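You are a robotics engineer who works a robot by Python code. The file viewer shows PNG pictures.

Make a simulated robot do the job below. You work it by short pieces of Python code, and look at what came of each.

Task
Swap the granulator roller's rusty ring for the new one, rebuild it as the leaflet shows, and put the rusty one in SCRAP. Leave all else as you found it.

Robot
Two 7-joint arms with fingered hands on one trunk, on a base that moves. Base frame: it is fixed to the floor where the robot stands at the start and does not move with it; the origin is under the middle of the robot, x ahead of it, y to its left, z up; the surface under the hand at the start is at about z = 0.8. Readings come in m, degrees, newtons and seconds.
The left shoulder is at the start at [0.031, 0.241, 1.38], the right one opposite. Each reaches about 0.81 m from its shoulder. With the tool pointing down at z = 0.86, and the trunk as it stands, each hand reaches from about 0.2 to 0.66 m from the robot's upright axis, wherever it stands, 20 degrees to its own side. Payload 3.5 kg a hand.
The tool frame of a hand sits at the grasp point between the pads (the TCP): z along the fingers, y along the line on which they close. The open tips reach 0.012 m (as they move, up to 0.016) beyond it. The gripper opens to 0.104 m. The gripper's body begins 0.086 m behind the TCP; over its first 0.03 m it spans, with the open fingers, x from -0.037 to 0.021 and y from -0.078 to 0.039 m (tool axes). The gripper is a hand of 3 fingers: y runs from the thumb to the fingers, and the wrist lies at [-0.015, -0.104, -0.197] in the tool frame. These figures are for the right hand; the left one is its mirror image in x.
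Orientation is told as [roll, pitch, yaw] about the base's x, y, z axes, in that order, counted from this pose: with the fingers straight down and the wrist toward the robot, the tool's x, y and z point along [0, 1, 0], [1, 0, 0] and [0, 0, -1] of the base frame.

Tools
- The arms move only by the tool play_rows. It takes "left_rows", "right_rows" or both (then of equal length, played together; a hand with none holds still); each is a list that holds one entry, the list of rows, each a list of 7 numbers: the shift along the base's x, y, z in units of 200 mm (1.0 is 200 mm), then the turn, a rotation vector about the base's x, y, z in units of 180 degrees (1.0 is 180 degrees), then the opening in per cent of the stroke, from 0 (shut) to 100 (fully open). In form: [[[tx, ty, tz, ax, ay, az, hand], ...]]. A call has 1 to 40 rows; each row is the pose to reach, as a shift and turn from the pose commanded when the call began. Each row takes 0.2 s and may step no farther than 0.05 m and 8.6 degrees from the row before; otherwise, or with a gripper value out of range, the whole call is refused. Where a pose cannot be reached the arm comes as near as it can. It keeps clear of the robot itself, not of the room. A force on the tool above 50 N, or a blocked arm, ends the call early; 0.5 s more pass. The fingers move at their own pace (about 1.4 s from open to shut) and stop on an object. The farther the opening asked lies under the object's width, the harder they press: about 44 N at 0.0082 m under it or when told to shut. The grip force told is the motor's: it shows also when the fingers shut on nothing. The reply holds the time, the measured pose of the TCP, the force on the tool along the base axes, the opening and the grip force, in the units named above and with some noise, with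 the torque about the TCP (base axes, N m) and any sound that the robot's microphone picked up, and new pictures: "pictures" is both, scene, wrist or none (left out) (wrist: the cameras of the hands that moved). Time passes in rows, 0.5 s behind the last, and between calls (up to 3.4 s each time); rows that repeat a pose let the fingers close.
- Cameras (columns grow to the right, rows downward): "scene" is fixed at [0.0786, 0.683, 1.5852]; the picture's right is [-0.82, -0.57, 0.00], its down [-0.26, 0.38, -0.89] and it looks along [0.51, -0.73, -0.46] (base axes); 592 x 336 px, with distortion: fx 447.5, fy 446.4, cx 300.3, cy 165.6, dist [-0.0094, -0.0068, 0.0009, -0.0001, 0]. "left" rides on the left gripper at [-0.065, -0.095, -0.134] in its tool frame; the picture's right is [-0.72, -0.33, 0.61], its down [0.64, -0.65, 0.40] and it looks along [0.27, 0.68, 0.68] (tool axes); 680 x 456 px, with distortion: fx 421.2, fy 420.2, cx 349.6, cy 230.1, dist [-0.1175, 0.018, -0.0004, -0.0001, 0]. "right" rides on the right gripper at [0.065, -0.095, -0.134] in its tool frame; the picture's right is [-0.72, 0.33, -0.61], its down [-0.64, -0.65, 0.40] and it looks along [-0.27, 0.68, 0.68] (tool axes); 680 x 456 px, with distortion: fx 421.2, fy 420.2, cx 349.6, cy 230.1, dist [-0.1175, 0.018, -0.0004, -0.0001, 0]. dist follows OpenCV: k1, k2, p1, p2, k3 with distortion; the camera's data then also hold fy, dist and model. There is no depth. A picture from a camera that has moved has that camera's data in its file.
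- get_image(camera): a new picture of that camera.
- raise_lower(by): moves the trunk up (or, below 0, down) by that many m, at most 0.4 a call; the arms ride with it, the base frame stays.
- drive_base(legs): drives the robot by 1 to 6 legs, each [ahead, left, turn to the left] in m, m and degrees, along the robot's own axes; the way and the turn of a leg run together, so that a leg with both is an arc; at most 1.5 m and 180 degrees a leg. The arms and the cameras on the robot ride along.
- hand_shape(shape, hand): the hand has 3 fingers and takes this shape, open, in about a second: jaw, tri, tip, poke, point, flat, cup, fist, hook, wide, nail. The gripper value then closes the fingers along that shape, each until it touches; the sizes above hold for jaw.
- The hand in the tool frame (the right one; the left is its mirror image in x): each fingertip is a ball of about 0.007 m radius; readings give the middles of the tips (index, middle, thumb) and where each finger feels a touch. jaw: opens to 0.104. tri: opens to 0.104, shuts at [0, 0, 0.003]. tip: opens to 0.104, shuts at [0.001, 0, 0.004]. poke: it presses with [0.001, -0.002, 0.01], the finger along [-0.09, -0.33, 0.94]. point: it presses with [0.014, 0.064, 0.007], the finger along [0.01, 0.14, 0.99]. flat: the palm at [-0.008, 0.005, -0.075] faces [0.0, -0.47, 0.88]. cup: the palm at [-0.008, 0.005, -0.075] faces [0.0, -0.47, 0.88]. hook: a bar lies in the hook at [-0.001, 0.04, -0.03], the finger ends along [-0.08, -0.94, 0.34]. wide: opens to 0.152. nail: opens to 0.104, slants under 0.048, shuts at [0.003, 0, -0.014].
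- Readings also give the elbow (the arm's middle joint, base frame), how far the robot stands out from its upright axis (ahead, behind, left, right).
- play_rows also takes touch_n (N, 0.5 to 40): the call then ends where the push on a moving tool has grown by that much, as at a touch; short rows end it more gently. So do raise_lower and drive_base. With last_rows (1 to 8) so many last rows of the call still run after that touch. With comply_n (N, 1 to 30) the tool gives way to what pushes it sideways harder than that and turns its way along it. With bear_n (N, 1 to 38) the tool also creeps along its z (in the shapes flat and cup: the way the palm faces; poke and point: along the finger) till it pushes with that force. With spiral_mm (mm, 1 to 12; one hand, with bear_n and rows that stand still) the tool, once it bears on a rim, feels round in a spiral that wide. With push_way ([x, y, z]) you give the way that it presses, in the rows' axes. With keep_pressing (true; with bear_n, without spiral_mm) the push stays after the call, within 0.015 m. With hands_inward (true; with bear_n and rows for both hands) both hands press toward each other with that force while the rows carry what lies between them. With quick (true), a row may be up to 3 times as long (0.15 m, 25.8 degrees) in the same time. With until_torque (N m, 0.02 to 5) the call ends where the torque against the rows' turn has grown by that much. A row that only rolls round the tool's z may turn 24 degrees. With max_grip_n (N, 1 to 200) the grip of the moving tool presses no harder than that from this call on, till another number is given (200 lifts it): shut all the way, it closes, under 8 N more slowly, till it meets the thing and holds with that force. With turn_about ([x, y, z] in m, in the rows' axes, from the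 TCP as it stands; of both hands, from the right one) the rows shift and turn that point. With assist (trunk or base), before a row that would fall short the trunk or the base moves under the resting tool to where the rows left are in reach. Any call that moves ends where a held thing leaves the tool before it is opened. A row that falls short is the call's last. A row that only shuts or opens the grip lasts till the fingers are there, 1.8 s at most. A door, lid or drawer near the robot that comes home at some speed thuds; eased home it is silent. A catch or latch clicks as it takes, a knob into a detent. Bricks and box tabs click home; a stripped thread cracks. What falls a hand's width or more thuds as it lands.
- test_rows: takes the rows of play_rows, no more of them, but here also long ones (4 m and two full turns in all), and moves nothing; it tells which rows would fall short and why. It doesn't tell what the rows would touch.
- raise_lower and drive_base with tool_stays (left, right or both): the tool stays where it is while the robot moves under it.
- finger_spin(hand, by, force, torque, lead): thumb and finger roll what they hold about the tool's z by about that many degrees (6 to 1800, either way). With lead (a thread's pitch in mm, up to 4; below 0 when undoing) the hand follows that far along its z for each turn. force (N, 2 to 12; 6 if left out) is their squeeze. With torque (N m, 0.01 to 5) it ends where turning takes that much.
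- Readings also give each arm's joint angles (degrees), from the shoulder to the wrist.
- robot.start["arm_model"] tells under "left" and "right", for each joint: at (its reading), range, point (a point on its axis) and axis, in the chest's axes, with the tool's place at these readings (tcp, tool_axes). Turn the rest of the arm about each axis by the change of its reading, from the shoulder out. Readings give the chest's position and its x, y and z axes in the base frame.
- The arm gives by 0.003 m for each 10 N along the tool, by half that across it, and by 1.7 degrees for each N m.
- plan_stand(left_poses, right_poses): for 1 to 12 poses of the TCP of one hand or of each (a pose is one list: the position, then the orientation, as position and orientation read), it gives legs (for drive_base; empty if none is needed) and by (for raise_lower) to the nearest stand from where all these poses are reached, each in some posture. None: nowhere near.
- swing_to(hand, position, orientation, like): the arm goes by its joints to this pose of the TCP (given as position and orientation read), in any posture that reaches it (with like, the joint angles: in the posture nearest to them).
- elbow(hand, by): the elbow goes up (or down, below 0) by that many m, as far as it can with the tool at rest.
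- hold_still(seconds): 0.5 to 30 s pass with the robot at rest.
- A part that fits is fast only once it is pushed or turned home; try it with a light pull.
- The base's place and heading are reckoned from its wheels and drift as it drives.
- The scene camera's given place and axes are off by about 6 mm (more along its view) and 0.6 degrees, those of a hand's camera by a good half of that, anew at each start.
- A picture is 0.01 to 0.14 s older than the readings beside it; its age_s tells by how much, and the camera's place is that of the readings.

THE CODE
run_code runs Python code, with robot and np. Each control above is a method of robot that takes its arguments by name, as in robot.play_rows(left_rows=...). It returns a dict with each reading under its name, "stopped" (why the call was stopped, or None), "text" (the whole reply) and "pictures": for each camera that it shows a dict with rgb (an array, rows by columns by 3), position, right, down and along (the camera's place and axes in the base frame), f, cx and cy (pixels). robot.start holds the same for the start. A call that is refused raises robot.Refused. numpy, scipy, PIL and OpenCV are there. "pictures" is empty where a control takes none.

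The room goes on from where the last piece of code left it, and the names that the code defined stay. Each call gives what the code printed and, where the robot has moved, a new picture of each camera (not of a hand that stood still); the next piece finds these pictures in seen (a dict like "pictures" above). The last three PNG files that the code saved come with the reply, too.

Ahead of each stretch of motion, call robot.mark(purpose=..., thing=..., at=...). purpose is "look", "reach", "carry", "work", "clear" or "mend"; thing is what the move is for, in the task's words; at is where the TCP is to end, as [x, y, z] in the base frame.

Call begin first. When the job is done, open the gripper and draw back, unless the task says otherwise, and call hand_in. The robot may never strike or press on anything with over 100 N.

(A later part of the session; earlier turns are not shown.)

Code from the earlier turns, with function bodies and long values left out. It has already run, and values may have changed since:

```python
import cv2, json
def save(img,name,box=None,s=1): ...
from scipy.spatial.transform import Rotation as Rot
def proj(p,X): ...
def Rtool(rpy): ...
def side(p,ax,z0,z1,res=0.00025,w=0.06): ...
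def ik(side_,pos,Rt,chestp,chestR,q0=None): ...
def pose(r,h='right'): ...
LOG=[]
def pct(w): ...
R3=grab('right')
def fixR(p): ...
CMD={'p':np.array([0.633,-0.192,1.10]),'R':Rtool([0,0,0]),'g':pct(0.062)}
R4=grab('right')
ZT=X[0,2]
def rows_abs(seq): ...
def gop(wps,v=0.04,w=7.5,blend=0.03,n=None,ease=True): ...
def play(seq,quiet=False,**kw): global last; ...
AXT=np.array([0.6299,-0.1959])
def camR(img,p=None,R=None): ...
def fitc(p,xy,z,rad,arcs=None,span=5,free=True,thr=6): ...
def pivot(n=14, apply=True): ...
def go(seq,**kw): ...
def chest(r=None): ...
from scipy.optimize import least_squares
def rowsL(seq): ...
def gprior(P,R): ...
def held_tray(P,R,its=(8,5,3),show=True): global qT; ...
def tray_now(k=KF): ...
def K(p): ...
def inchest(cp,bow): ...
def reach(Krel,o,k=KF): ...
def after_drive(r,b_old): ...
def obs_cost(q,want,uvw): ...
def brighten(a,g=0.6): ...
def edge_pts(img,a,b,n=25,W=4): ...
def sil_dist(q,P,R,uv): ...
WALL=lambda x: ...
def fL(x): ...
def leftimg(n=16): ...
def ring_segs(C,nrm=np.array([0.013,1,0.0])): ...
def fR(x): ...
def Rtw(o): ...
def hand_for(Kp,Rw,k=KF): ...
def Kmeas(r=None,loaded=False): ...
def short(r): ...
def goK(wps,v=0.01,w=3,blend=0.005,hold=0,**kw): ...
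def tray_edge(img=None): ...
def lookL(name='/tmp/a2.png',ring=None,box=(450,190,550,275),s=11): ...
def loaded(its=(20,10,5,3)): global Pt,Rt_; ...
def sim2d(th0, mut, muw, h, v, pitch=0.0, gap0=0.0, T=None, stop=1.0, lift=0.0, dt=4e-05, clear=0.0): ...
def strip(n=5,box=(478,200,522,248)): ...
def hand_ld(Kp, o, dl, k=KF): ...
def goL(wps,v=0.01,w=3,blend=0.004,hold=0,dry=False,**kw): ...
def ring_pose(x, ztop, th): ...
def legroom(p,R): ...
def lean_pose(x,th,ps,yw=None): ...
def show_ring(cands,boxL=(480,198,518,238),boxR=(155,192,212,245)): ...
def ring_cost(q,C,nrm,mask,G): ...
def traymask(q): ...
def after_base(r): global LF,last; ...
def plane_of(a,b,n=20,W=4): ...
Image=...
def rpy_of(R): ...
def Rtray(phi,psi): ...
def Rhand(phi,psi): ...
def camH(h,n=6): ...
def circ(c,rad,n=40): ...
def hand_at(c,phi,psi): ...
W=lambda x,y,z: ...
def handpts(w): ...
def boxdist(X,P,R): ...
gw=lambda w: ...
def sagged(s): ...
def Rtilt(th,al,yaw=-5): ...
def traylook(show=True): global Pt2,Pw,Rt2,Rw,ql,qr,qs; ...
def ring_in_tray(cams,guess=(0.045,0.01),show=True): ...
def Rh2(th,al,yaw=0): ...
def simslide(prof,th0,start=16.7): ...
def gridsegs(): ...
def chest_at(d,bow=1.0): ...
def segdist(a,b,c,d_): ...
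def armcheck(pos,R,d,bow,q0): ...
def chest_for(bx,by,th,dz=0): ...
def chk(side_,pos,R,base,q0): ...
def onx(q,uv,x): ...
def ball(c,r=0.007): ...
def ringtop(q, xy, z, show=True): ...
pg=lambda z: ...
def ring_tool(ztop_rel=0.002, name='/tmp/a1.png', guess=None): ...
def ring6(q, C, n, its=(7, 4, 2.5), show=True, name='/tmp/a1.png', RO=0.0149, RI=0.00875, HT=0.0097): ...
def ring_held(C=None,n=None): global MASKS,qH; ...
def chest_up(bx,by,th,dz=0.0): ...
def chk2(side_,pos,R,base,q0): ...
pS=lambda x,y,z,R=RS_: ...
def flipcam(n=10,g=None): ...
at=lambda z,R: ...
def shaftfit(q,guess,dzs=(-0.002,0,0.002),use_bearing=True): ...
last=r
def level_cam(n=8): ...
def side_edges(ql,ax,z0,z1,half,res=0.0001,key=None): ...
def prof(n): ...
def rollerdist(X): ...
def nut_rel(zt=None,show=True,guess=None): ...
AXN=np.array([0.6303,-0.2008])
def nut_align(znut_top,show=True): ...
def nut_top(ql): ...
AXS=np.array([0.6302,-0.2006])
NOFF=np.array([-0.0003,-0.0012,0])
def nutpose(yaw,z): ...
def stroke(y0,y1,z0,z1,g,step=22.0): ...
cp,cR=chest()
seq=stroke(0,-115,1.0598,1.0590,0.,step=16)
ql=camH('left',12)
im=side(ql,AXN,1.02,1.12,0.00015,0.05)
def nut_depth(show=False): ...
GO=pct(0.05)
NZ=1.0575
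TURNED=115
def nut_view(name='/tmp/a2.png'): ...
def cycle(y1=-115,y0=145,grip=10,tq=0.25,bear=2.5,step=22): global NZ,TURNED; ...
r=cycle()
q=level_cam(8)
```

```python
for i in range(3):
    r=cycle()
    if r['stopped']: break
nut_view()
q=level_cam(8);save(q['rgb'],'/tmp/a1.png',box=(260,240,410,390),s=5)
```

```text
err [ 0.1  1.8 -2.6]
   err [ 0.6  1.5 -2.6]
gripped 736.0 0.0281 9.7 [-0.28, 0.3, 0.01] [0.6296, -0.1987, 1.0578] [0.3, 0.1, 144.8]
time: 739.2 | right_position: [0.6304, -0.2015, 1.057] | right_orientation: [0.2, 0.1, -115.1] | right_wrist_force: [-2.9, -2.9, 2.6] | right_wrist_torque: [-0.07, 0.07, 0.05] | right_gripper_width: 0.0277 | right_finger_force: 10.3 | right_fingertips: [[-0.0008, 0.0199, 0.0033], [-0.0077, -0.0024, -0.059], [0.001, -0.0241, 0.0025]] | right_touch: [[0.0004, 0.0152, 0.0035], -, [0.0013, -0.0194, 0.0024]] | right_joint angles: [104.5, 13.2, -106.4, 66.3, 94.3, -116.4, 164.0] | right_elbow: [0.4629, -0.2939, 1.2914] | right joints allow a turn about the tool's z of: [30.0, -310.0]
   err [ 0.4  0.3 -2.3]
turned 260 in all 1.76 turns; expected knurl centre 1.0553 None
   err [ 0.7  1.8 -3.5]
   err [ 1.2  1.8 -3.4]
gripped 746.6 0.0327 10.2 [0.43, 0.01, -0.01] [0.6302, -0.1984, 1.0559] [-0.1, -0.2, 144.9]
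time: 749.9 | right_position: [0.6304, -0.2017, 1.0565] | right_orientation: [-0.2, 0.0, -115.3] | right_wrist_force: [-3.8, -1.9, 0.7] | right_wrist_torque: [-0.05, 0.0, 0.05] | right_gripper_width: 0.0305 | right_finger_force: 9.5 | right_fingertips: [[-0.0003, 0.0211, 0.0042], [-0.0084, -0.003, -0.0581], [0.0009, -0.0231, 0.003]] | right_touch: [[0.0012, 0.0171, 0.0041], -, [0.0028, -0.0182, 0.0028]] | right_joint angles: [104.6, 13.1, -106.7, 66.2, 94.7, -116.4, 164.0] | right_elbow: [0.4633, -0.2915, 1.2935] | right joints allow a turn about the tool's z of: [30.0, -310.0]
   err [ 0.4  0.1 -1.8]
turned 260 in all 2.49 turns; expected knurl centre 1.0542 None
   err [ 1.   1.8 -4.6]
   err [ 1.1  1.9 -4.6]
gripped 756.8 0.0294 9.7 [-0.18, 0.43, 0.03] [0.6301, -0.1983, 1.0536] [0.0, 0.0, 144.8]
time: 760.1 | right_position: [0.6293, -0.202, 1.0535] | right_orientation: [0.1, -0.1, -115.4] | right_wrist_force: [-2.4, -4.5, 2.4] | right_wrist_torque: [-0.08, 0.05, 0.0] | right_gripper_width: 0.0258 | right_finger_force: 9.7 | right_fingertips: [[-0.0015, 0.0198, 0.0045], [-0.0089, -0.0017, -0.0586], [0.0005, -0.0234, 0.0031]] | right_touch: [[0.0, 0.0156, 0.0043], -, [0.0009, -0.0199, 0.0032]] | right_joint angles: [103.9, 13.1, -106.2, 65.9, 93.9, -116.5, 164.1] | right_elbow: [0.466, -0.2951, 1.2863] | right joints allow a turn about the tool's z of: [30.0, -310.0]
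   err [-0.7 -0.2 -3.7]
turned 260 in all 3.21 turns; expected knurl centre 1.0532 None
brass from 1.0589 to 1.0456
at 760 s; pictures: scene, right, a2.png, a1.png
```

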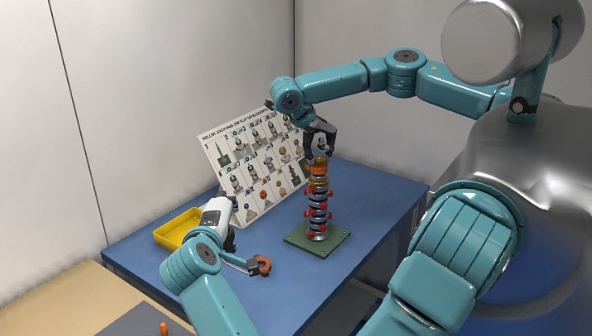

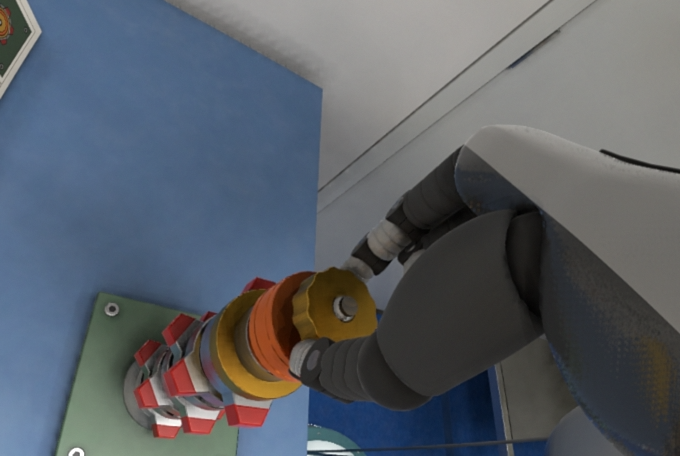

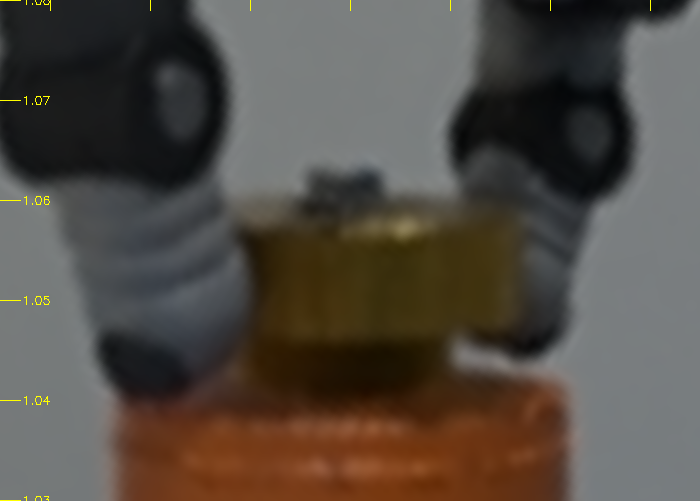

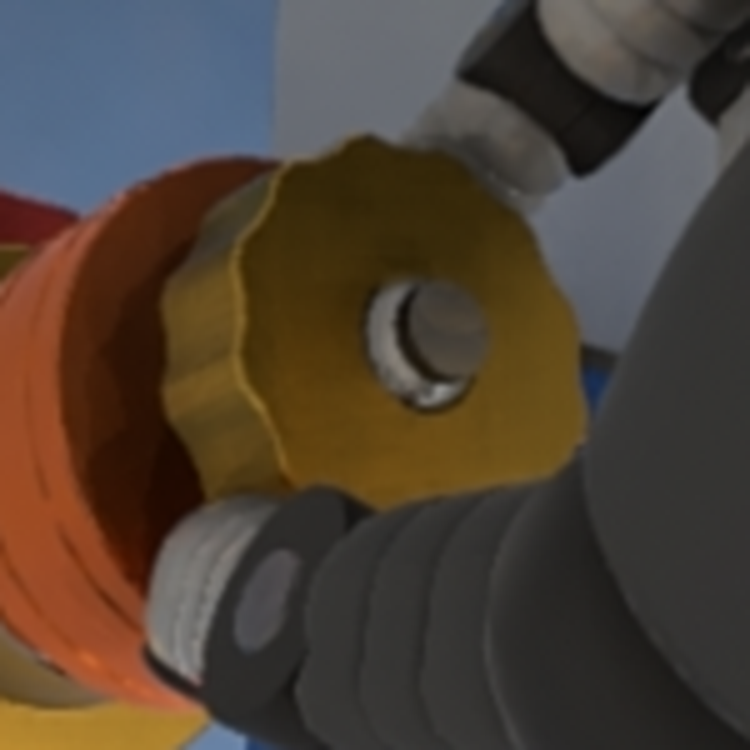

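```python
x=pivot(apply=False);CMD['p']=x.copy();print(np.round(x,4))
def cycle2(y0=145,y1=-115,grip=10,tq=0.25,step=22,hgt=0.0047):
    global NZ,TURNED
    yaw=rpy_of(CMD['R'])[2];yaw=(yaw+200)%360-200;zt=NZ+hgt
    p,R=CMD['p'].copy(),CMD['R']
    bk=stroke(yaw,y0,zt,zt,GO);d0=p-nutpose(yaw,zt)[0];bk=[(a+d0*max(0,1-(i+1)/2),b,c) for i,(a,b,c) in enumerate(bk)]
    r=go([(p,R,GO),(nutpose(yaw,zt)[0],R,GO)]+[(nutpose(rpy_of(b)[2],zt)[0],b,c) for a,b,c in bk],quiet=True,pictures='none')
    if r['stopped']: print(r['text']);return r
    r=play([(CMD['p'].copy(),CMD['R'],0.0)],max_grip_n=grip,quiet=True,pictures='none')
    print('gripped',r['time'],r['right_gripper_width'],r['right_finger_force'],r['right_mean force'] if 'right_mean force' in r else r['right_wrist_force'],r['right_position'],r['right_orientation'])
    dz=(y1-y0)/360*0.0015
    r=go(stroke(y0,y1,zt,zt+dz,0.,step=step),until_torque=tq,pictures='none')
    done=y0-((r['right_orientation'][2]+200)%360-200);TURNED+=done;NZ-=done/360*0.0015
    print('turned',round(done),'in all',round(TURNED/360,2),'turns; expected knurl centre',round(NZ,4),r.get('sound'));return r
r=cycle2();nut_view()
q=level_cam(8);save(q['rgb'],'/tmp/a1.png',box=(260,240,410,390),s=5)
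```

```text
pivot - tracked (mm) [ 1.15  1.79 -4.43] n 11 rms 0.31
[ 0.6311 -0.2     1.0527]
   err [-0.  -0.3  0.5]
   err [-0.  -0.   0.3]
gripped 768.0 0.0296 10.1 [0.16, 0.12, -0.08] [0.629, -0.2002, 1.0582] [-0.1, -0.2, 144.8]
time: 771.5 | right_position: [0.6305, -0.2028, 1.0566] | right_orientation: [0.4, 0.1, -115.0] | right_wrist_force: [1.1, -2.0, 1.8] | right_wrist_torque: [-0.09, 0.01, 0.02] | right_gripper_width: 0.0288 | right_finger_force: 9.4 | right_fingertips: [[0.0002, 0.0199, 0.0037], [-0.0076, -0.0021, -0.0578], [0.0025, -0.0246, 0.0031]] | right_touch: [[0.0, 0.0162, 0.0042], -, [0.0019, -0.0197, 0.0029]] | right_joint angles: [109.9, 11.3, -117.1, 66.8, 102.8, -109.9, 163.2] | right_elbow: [0.4593, -0.2889, 1.3155] | right joints allow a turn about the tool's z of: [30.0, -310.0]
   err [ 0.5 -1.  -0.2]
turned 260 in all 3.93 turns; expected knurl centre 1.0521 None
brass from 1.0596 to 1.0465
at 771 s; pictures: scene, right, a2.png, a1.png
```

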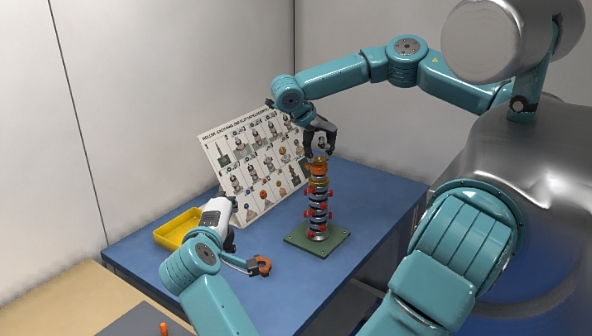

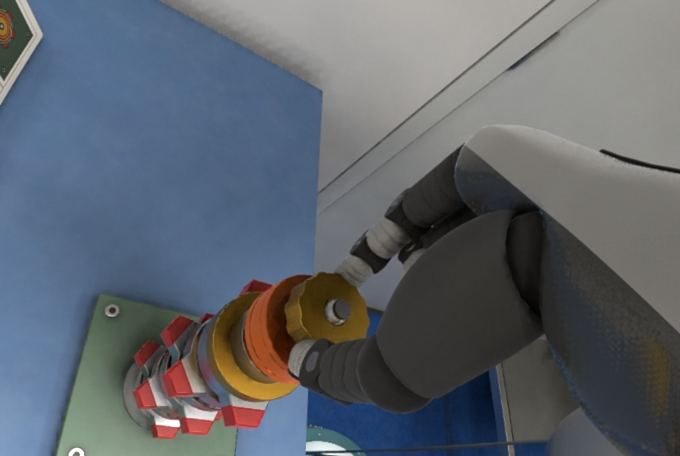

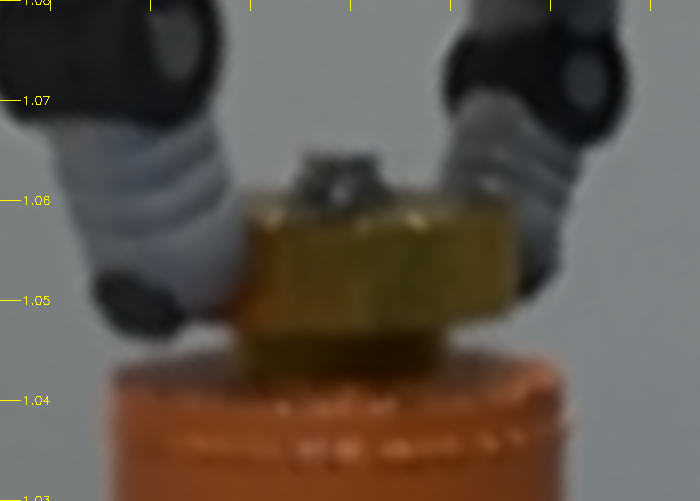

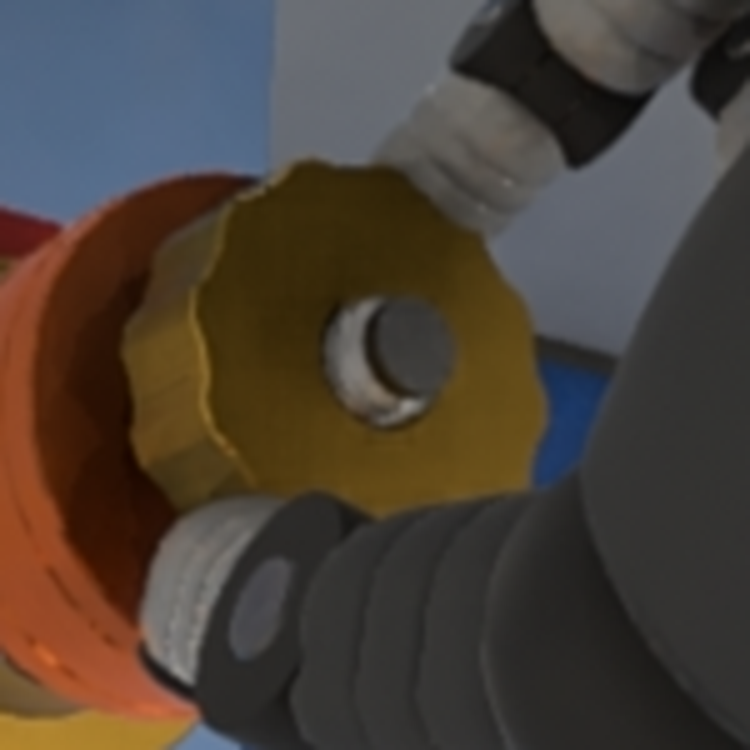

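```python
r=cycle2(y0=125,y1=-100,grip=16,tq=0.2,step=11);nut_view()
q=level_cam(8);save(q['rgb'],'/tmp/a1.png',box=(260,240,410,390),s=5)
```

```text
err [-0.4 -0.  -0.2]
   err [-0.5  0.1 -0.4]
gripped 777.5 0.0274 15.5 [-0.25, 0.06, -0.03] [0.6288, -0.1997, 1.0564] [0.1, -0.1, 124.9]
time: 780.1 | right_position: [0.6318, -0.1991, 1.0574] | right_orientation: [0.5, -0.8, 39.3] | right_wrist_force: [2.8, -0.1, -0.2] | right_wrist_torque: [0.0, 0.0, 0.16] | right_gripper_width: 0.0257 | right_finger_force: 16.1 | right_fingertips: [[0.0001, 0.0186, 0.0043], [-0.0082, -0.0031, -0.0579], [-0.0034, -0.025, 0.003]] | right_touch: [[0.0, 0.0153, 0.0043], -, [-0.0025, -0.0199, 0.0028]] | right_joint angles: [112.8, 52.1, -112.7, 106.4, 87.7, -41.9, 17.4] | right_elbow: [0.3655, -0.4701, 1.3015] | right joints allow a turn about the tool's z of: [170.0, -160.0] | stopped in row 10 (right hand): the torque grew by the amount asked; the commanded pose is now the measured one
STOPPED at [ 0.631  -0.1997  1.0564] off line 0.0014
turned 86 in all 4.17 turns; expected knurl centre 1.0517 None
brass from 1.0581 to 1.0448
at 780 s; pictures: scene, right, a2.png, a1.png
```

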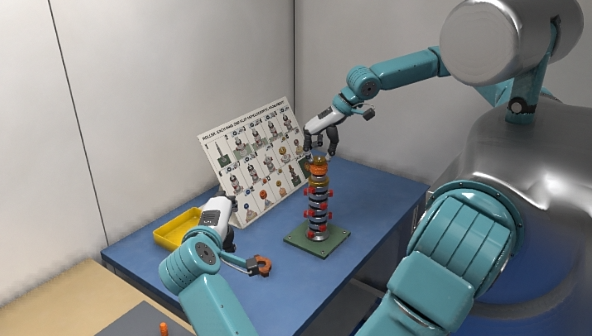

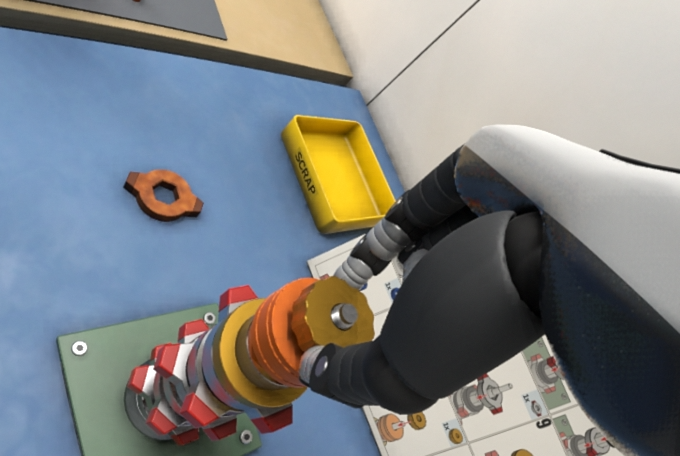

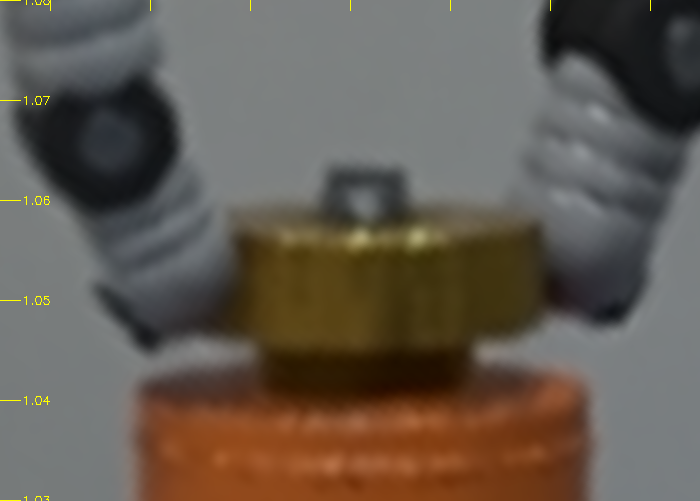

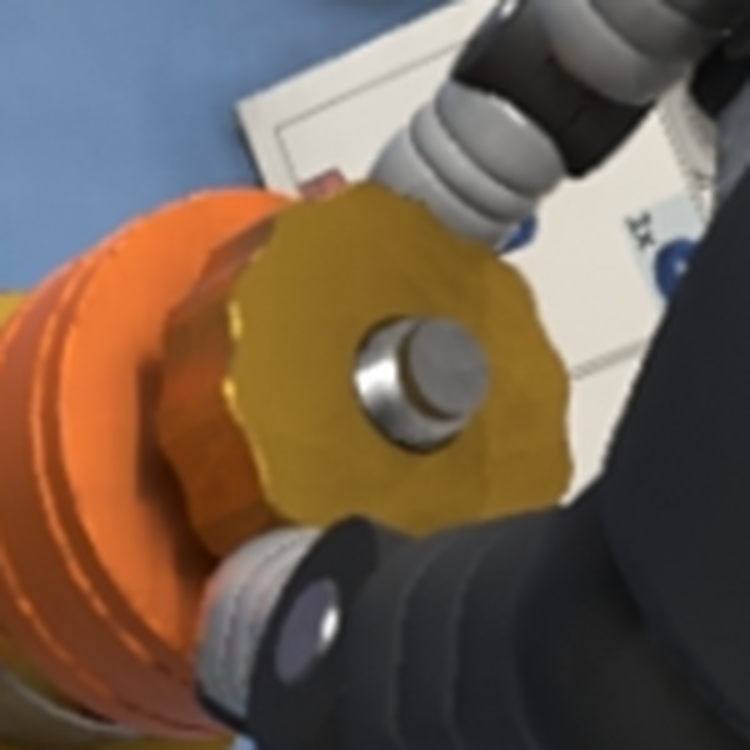

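```python
x=pivot(apply=False);CMD['p']=x.copy();CMD['R']=pose(last)[1]
K0=level_cam(8)['rgb'].copy()
p0,R0_=CMD['p'].copy(),CMD['R'].copy()
def twist(total,step,hold=0):
    p0,R0_=CMD['p'].copy(),CMD['R'].copy();c=p0+R0_@NOFF;out=[(p0,R0_,0.0)]*hold
    for a in np.arange(step,total+1e-6,step):
        Rz=Rot.from_euler('z',-a,degrees=True).as_matrix();out.append((c-Rz@R0_@NOFF-[0,0,a/360*0.0015],Rz@R0_,0.0))
    return out
r=go(twist(40,2.5,hold=2),max_grip_n=32,until_torque=0.38,pictures='none')
print(r['stopped'],r.get('sound'))
K1=level_cam(8)['rgb'].copy()
M_=Image.new('RGB',(1500,750));M_.paste(Image.fromarray(K0).crop((260,240,410,390)).resize((750,750),Image.LANCZOS),(0,0));M_.paste(Image.fromarray(K1).crop((260,240,410,390)).resize((750,750),Image.LANCZOS),(750,0));M_.save('/tmp/a1.png');nut_view()
```

```text
pivot - tracked (mm) [-0.02  1.2   0.62] n 14 rms 0.27
time: 782.6 | right_position: [0.6382, -0.1876, 1.0581] | right_orientation: [1.1, -1.1, 23.3] | right_wrist_force: [12.8, 9.2, -4.0] | right_wrist_torque: [0.02, -0.02, -0.03] | right_gripper_width: 0.0114 | right_finger_force: 32.0 | right_fingertips: [[0.0008, 0.0071, 0.0015], [-0.0082, -0.0031, -0.0579], [0.0108, 0.0096, -0.0071]] | right_touch: [[0.0029, 0.0068, -0.0016], -, -] | right_joint angles: [113.3, 49.4, -112.7, 110.4, 70.9, -47.6, 47.6] | right_elbow: [0.3753, -0.4668, 1.3113] | right joints allow a turn about the tool's z of: [170.0, -170.0] | stopped in row 9 (right hand): the held thing left the tool; the commanded pose is now the measured one
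STOPPED at [ 0.631  -0.1985  1.057 ] off line 0.0131
stopped in row 9 (right hand): the held thing left the tool; the commanded pose is now the measured one None
brass from 1.0584 to 1.0450
at 783 s; pictures: scene, right, a1.png, a2.png
```

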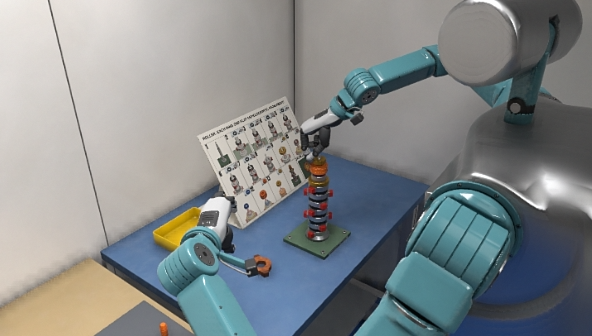

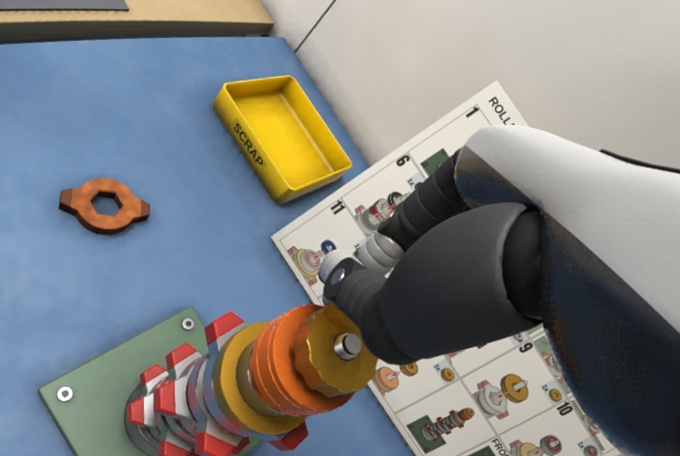

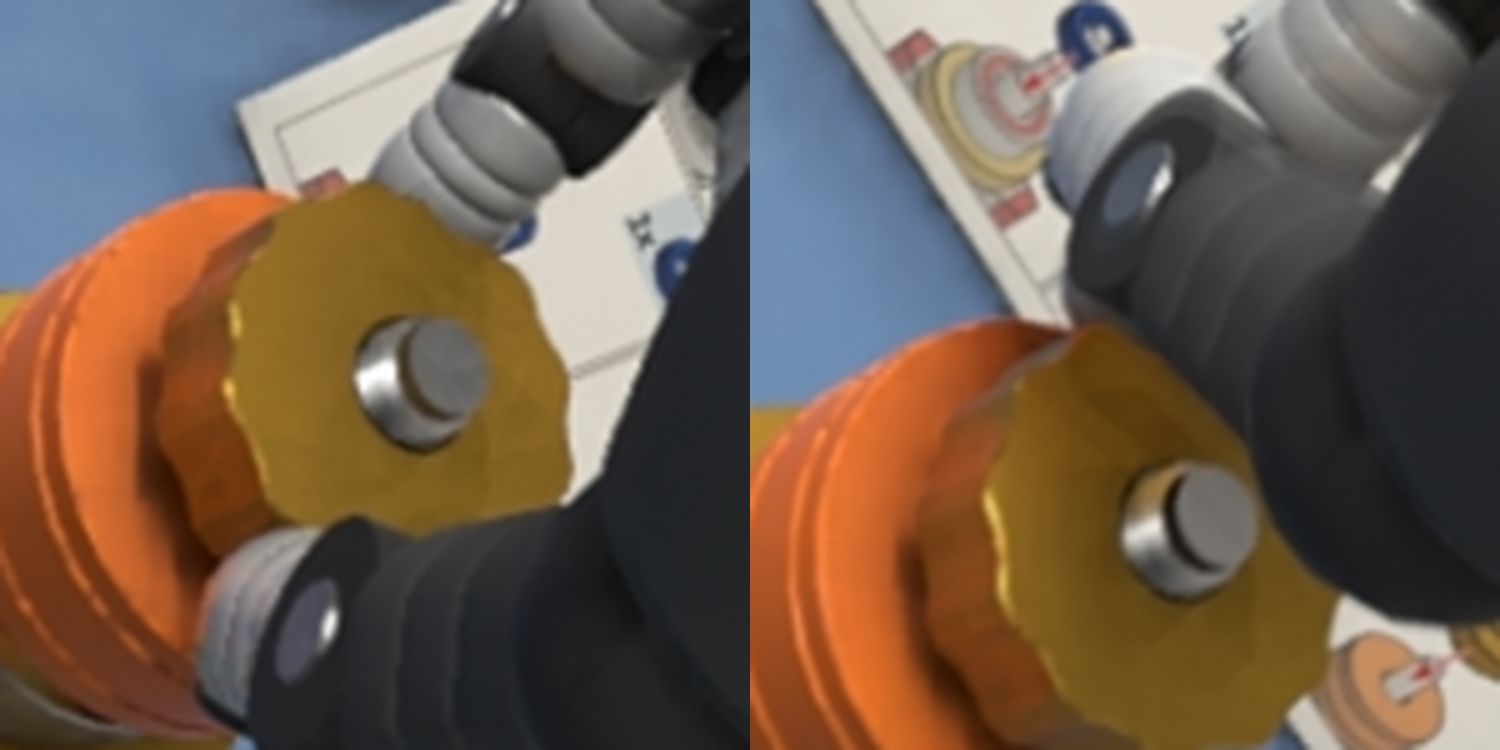

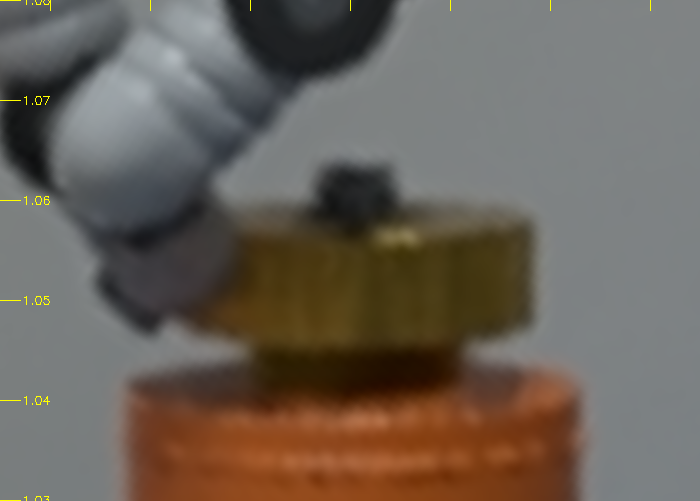

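```python
def lobes(q,zt,guess):
    o=fitc(q,guess,zt,0.0172,span=6,free=False)
    an=np.radians(np.arange(0,360,1.5));im=cv2.GaussianBlur(q['rgb'].astype(np.float32),(0,0),0.6);rs=np.arange(0.0152,0.0196,0.0001)
    X=np.stack([o[0][0]+rs[None]*np.cos(an)[:,None],o[0][1]+rs[None]*np.sin(an)[:,None],np.full((len(an),len(rs)),zt)],-1)
    uv=proj(q,X.reshape(-1,3)).reshape(len(an),len(rs),2).astype(np.float32);v=cv2.remap(im,uv[...,0],uv[...,1],cv2.INTER_CUBIC)
    g=np.linalg.norm(v[:,6:]-v[:,:-6],axis=2);k=g.argmax(1);rr=rs[k+3];ins=v[:,0];okk=(k>0)&(k<g.shape[1]-1)&(g.max(1)>12)&(ins[:,1]>1.7*ins[:,2])
    f=lambda x:(x[0]+x[1]*np.cos(an[okk])+x[2]*np.sin(an[okk])+x[3]*np.cos(12*an[okk])+x[4]*np.sin(12*an[okk])-rr[okk])/0.0002
    s=least_squares(f,[0.0172,0,0,0,0],loss='cauchy',x_scale=1e-3)
    return round(float(np.degrees(np.arctan2(s.x[4],s.x[3]))/12),1),round(float(np.hypot(s.x[3],s.x[4])*1000),2),int(okk.sum())
q1=level_cam(8);pm=pose(last)[0];print('lobes now',lobes(q1,1.0575-pm[2],AXS-pm[:2]))
Lp=[L for L in LOG if L.get('time')==780.1][0];q0_=camR({'rgb':K0},np.zeros(3),Rtool(Lp['right_orientation']));pm0=np.array(Lp['right_position']);print('lobes before',lobes(q0_,1.0575-pm0[2],AXS-pm0[:2]))
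print('lobes at the start',lobes(fixR(R4),1.0575,np.array(AXT[:2])),lobes(fixR(R3),1.0575,np.array(AXT[:2])))
x=pivot(apply=False);CMD['p']=x.copy();CMD['R']=pose(last)[1]
p0=CMD['p'].copy();Ry=Rtool([0,0,25]);pt=np.array([*AXS,1.082])
seq=[(p0+[0.001,0.001,0.007],CMD['R'],0.0),(p0+[0,0,0.017],CMD['R'],0.0),((p0+pt)/2+[0,0,0.011],Ry,pct(0.02)),(pt,Ry,pct(0.04))]
robot.mark(purpose='mend',thing='nut: grip anew with three fingers',at=[float(AXS[0]),float(AXS[1]),1.056])
r=go(seq,max_grip_n=3,pictures='none')
r=robot.hand_shape(shape='tri',hand='right');last=r;CMD['g']=100.
print(r['right_fingertips'],r['right_gripper_width'])
q1=level_cam(8);pm=pose(last)[0];print('lobes now',lobes(q1,1.0575-pm[2],AXS-pm[:2]));nut_view()
```

```text
lobes now (-14.8, 0.41, 160)
lobes before (12.4, 0.51, 162)
lobes at the start (3.3, 0.44, 233) (3.1, 0.44, 191)
pivot - tracked (mm) [3.83 6.67 0.6 ] n 14 rms 0.27
time: 785.1 | right_position: [0.6311, -0.2016, 1.082] | right_orientation: [-0.1, 0.1, 25.0] | right_wrist_force: [-0.6, -0.1, -0.5] | right_wrist_torque: [0.0, 0.02, -0.03] | right_gripper_width: 0.0397 | right_finger_force: 0.1 | right_fingertips: [[-0.0006, 0.027, 0.0042], [-0.0092, -0.004, -0.0475], [0.0004, -0.0283, 0.0036]] | right_joint angles: [116.2, 51.2, -111.3, 110.7, 76.9, -50.8, 41.1] | right_elbow: [0.3669, -0.4725, 1.3166] | right joints allow a turn about the tool's z of: [160.0, -170.0]
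   err [ 0.9 -1.   0. ]
[[0.0081, 0.0579, 0.003], [-0.0095, 0.0547, 0.0045], [-0.0004, -0.0585, 0.0015]] 0.1003
lobes now (-15.0, 0.51, 230)
brass from 1.0578 to 1.0449
at 786 s; pictures: scene, right, a2.png
```

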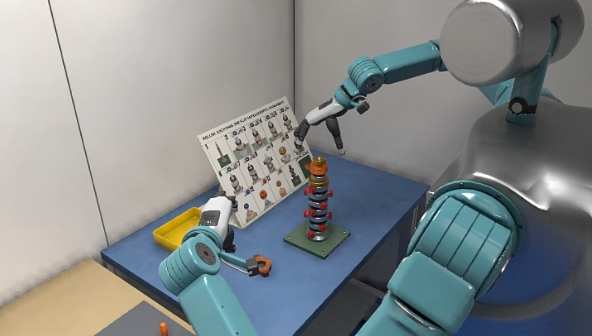

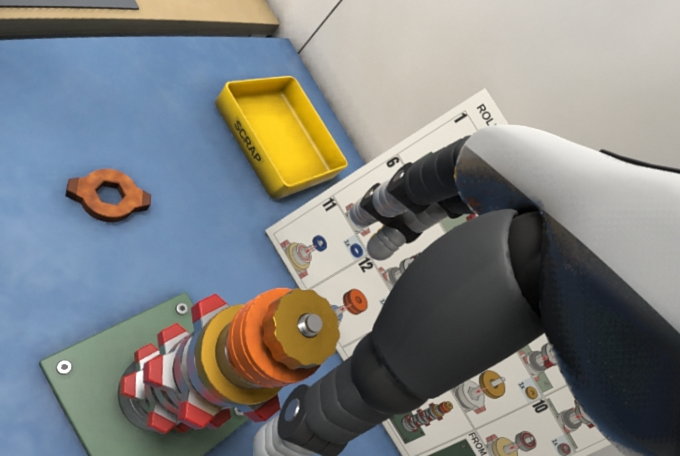

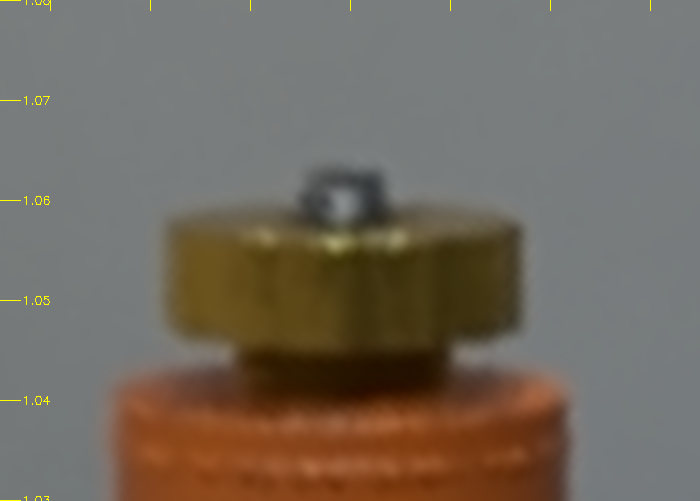

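```python
NOFF=np.array([-0.0005,-0.0012,0]);AXS=np.array([0.6302,-0.2004])
pa,Ra=nutpose(30,1.0563)
seq=gop([(pa+[0,0,0.012],Ra,pct(0.056)),(pa,Ra,pct(0.048))],v=0.007,w=3,blend=0.005)
print(len(seq))
r=go(seq,pictures='none')
def nut_c():
    q=level_cam(8);pm,Rm_=pose(last);ztip=ZT-(pm[2]+CMD['p'][2])/2
    ot=fitc(q,(Rm_@NOFF)[:2],ztip,0.004,span=7);ot=fitc(q,ot[0],ztip,0.004,span=3)
    ph=lobes(q,ztip-0.0052,ot[0]);ct=Rm_.T@np.r_[ot[0],0]
    print('shaft in tool',np.round(ct[:2]*1000,1),round(ot[1]*1000,2),ot[2:],'lobes',ph);return ct,q
ct,q=nut_c();save(q['rgb'],'/tmp/a1.png',box=(260,220,430,400),s=5);nut_view()
```

```text
6
time: 787.8 | right_position: [0.632, -0.1992, 1.0549] | right_orientation: [-0.1, 0.1, 29.9] | right_wrist_force: [0.4, 0.1, 0.7] | right_wrist_torque: [0.01, 0.01, 0.0] | right_gripper_width: 0.0509 | right_finger_force: 2.5 | right_fingertips: [[0.0077, 0.0338, 0.0039], [-0.0091, 0.0316, 0.004], [0.0, -0.0332, 0.003]] | right_joint angles: [112.5, 51.5, -111.7, 109.4, 76.8, -46.5, 34.9] | right_elbow: [0.3708, -0.4752, 1.3038] | right joints allow a turn about the tool's z of: [160.0, -170.0]
   err [ 1.   0.2 -1.4]
shaft in tool [-1.2 -2.3] 3.99 (120, 120) lobes (-13.6, 0.49, 227)
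brass from 1.0579 to 1.0447
at 788 s; pictures: scene, right, a1.png, a2.png
```

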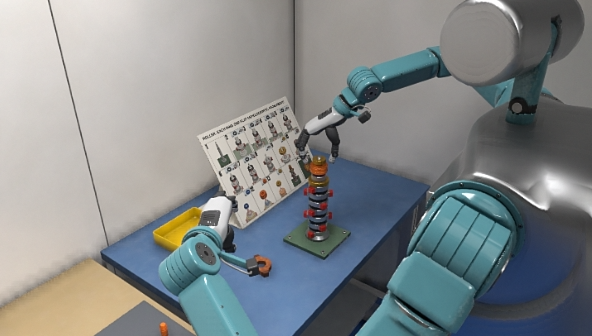

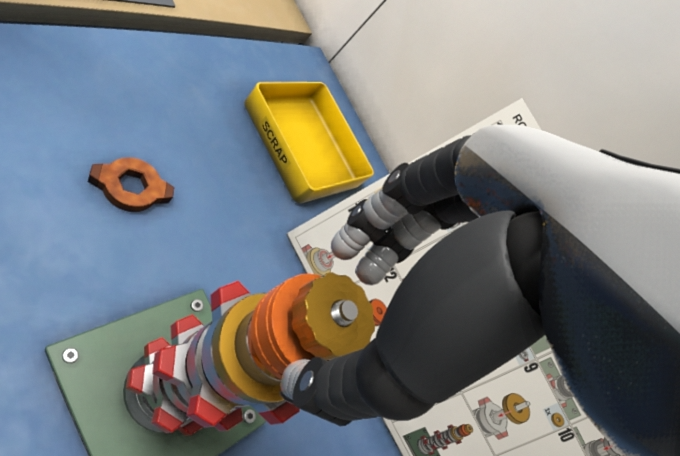

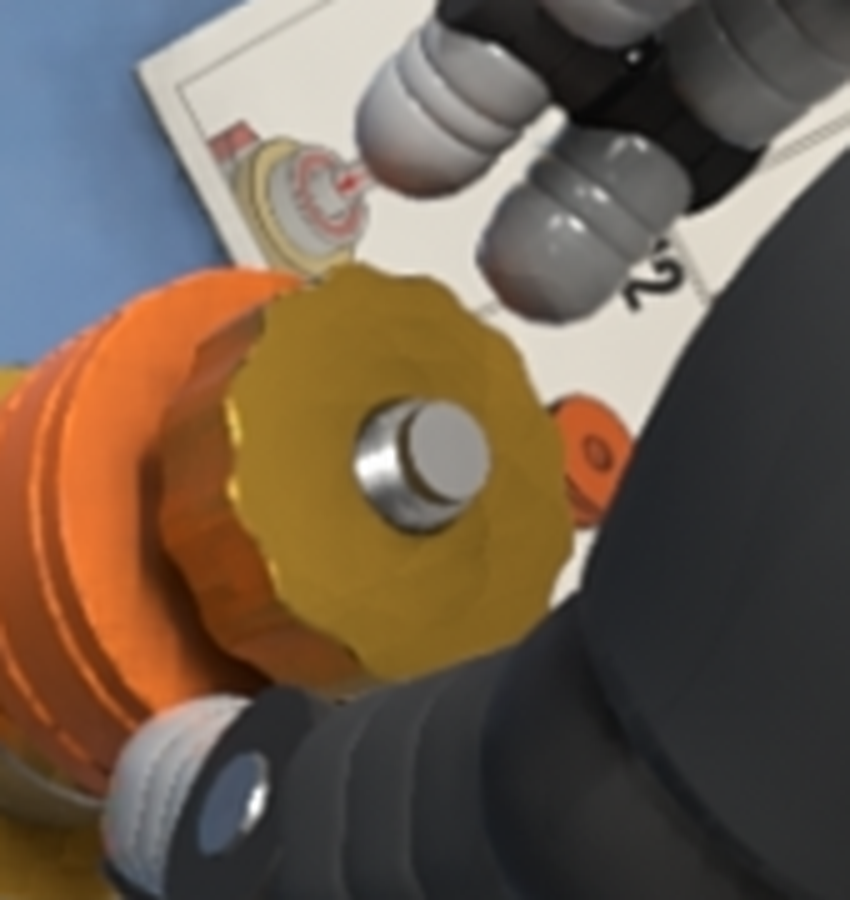

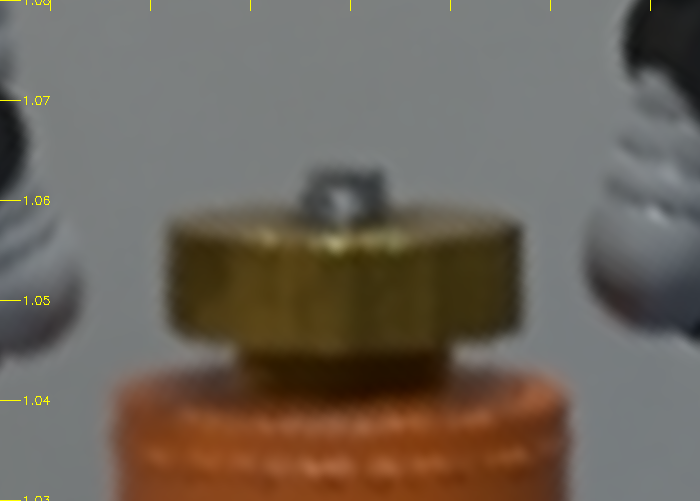

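```python
p=CMD['p']+CMD['R']@np.array([-0.0006,-0.0008,0])
r=play([(p,CMD['R'],0.0)]*5,max_grip_n=22,pictures='none')
ct,q=nut_c();K0=q['rgb'].copy()
robot.mark(purpose='work',thing='nut',at=[float(v) for v in np.round(p,3)])
if r['right_finger_force']>15 and all(t is not None for t in r['right_touch']):
    NOFF=np.r_[ct[:2],0]*0.5+NOFF*0.5
    r=go(twist(18,2.0),until_torque=0.35,pictures='none');print(r.get('sound'))
    ct,q=nut_c();K1=q['rgb'].copy()
    M_=Image.new('RGB',(1500,750));M_.paste(Image.fromarray(K0).crop((260,240,410,390)).resize((750,750),Image.LANCZOS),(0,0));M_.paste(Image.fromarray(K1).crop((260,240,410,390)).resize((750,750),Image.LANCZOS),(750,0));M_.save('/tmp/a1.png')
```

```text
time: 789.6 | right_position: [0.6319, -0.1996, 1.0568] | right_orientation: [-0.1, 0.1, 29.9] | right_wrist_force: [-0.7, 0.0, -0.3] | right_mean force: [-0.06, 0.27, 0.2] | right_wrist_torque: [-0.02, 0.0, -0.02] | right_gripper_width: 0.0285 | right_finger_force: 15.9 | right_fingertips: [[0.0092, 0.0204, 0.0035], [-0.009, 0.0211, 0.0048], [-0.0005, -0.0229, 0.0026]] | right_touch: [[0.0063, 0.0161, 0.0035], [-0.0063, 0.0169, 0.0045], [-0.0009, -0.0179, 0.0022]] | right_joint angles: [112.5, 51.7, -111.8, 109.6, 76.7, -46.6, 35.1] | right_elbow: [0.3636, -0.4756, 1.3007] | right joints allow a turn about the tool's z of: [160.0, -170.0]
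   err [1.3 0.7 0.5]
shaft in tool [-1.7 -0.4] 4.03 (120, 120) lobes (14.9, 0.45, 162)
time: 793.4 | right_position: [0.6306, -0.1998, 1.0566] | right_orientation: [0.0, -0.2, 13.1] | right_wrist_force: [0.2, 0.2, 0.5] | right_wrist_torque: [-0.03, 0.01, 0.31] | right_gripper_width: 0.0258 | right_finger_force: 21.9 | right_fingertips: [[0.0092, 0.0192, 0.004], [-0.0092, 0.0211, 0.0029], [-0.0008, -0.0225, 0.003]] | right_touch: [[0.0074, 0.0163, 0.0037], [-0.0076, 0.0152, 0.0038], [-0.0004, -0.017, 0.0031]] | right_joint angles: [112.9, 49.2, -112.2, 113.5, 64.2, -55.5, 61.7] | right_elbow: [0.3733, -0.4651, 1.3107] | right joints allow a turn about the tool's z of: [160.0, -180.0] | stopped in row 9 (right hand): the torque grew by the amount asked; the commanded pose is now the measured one
STOPPED at [ 0.6306 -0.2003  1.0563] off line 0.0006
None
shaft in tool [-0.5 -0.9] 4.69 (83, 120) lobes (13.5, 0.46, 166)
at 793 s; pictures: scene, right, a1.png
```

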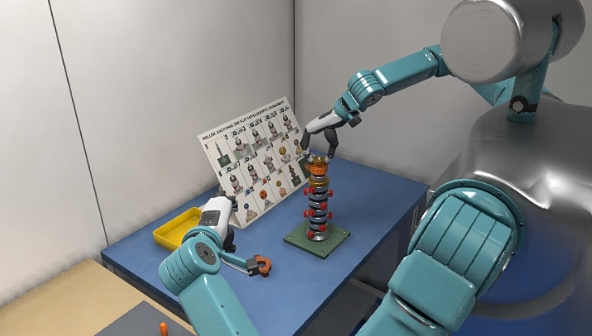

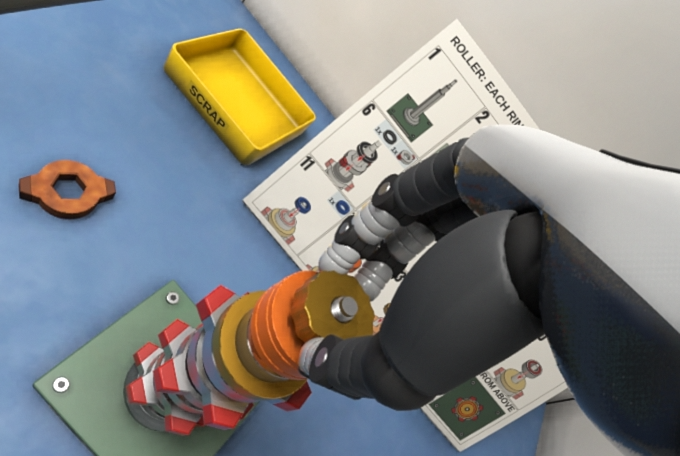

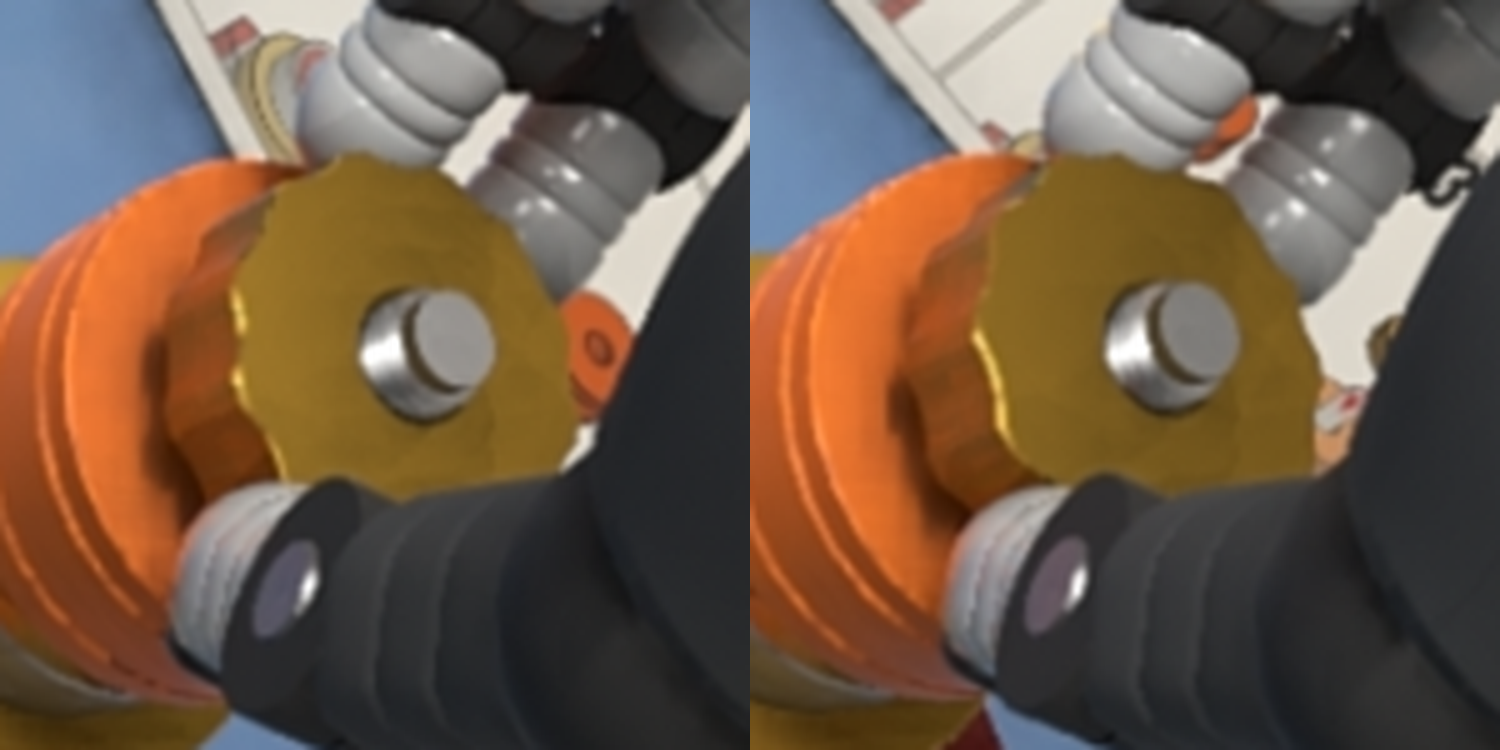

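```python
x=pivot(apply=False);CMD['p']=x.copy();CMD['R']=pose(last)[1];NOFF=np.array([-0.0008,-0.0008,0])
r=go(twist(14,2.0,hold=3),max_grip_n=38,until_torque=0.22,pictures='none');print(r.get('sound'))
ct,q=nut_c();K2=q['rgb'].copy()
M_=Image.new('RGB',(1500,750));M_.paste(Image.fromarray(K1).crop((260,240,410,390)).resize((750,750),Image.LANCZOS),(0,0));M_.paste(Image.fromarray(K2).crop((260,240,410,390)).resize((750,750),Image.LANCZOS),(750,0));M_.save('/tmp/a1.png');nut_view()
```

```text
pivot - tracked (mm) [-0.23 -1.71 -0.09] n 14 rms 0.27
time: 796.1 | right_position: [0.6323, -0.202, 1.057] | right_orientation: [-0.1, -0.4, -1.0] | right_wrist_force: [0.6, -1.9, -0.1] | right_wrist_torque: [-0.03, 0.01, 0.19] | right_gripper_width: 0.0209 | right_finger_force: 37.8 | right_fingertips: [[0.0088, 0.0173, 0.0038], [-0.0029, 0.0202, 0.0032], [0.0055, -0.0222, 0.0033]] | right_touch: [[0.0077, 0.0146, 0.0041], [-0.0021, 0.0159, 0.0024], [0.0041, -0.0192, 0.0032]] | right_joint angles: [112.2, 45.8, -111.1, 114.5, 59.7, -65.8, 78.8] | right_elbow: [0.3884, -0.4528, 1.3107] | right joints allow a turn about the tool's z of: [130.0, -200.0]
   err [1.7 0.2 0.9]
None
shaft in tool [ 0.5 -1.2] 4.02 (103, 120) lobes (10.3, 0.44, 146)
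brass from 1.0578 to 1.0448
at 796 s; pictures: scene, right, a1.png, a2.png
```

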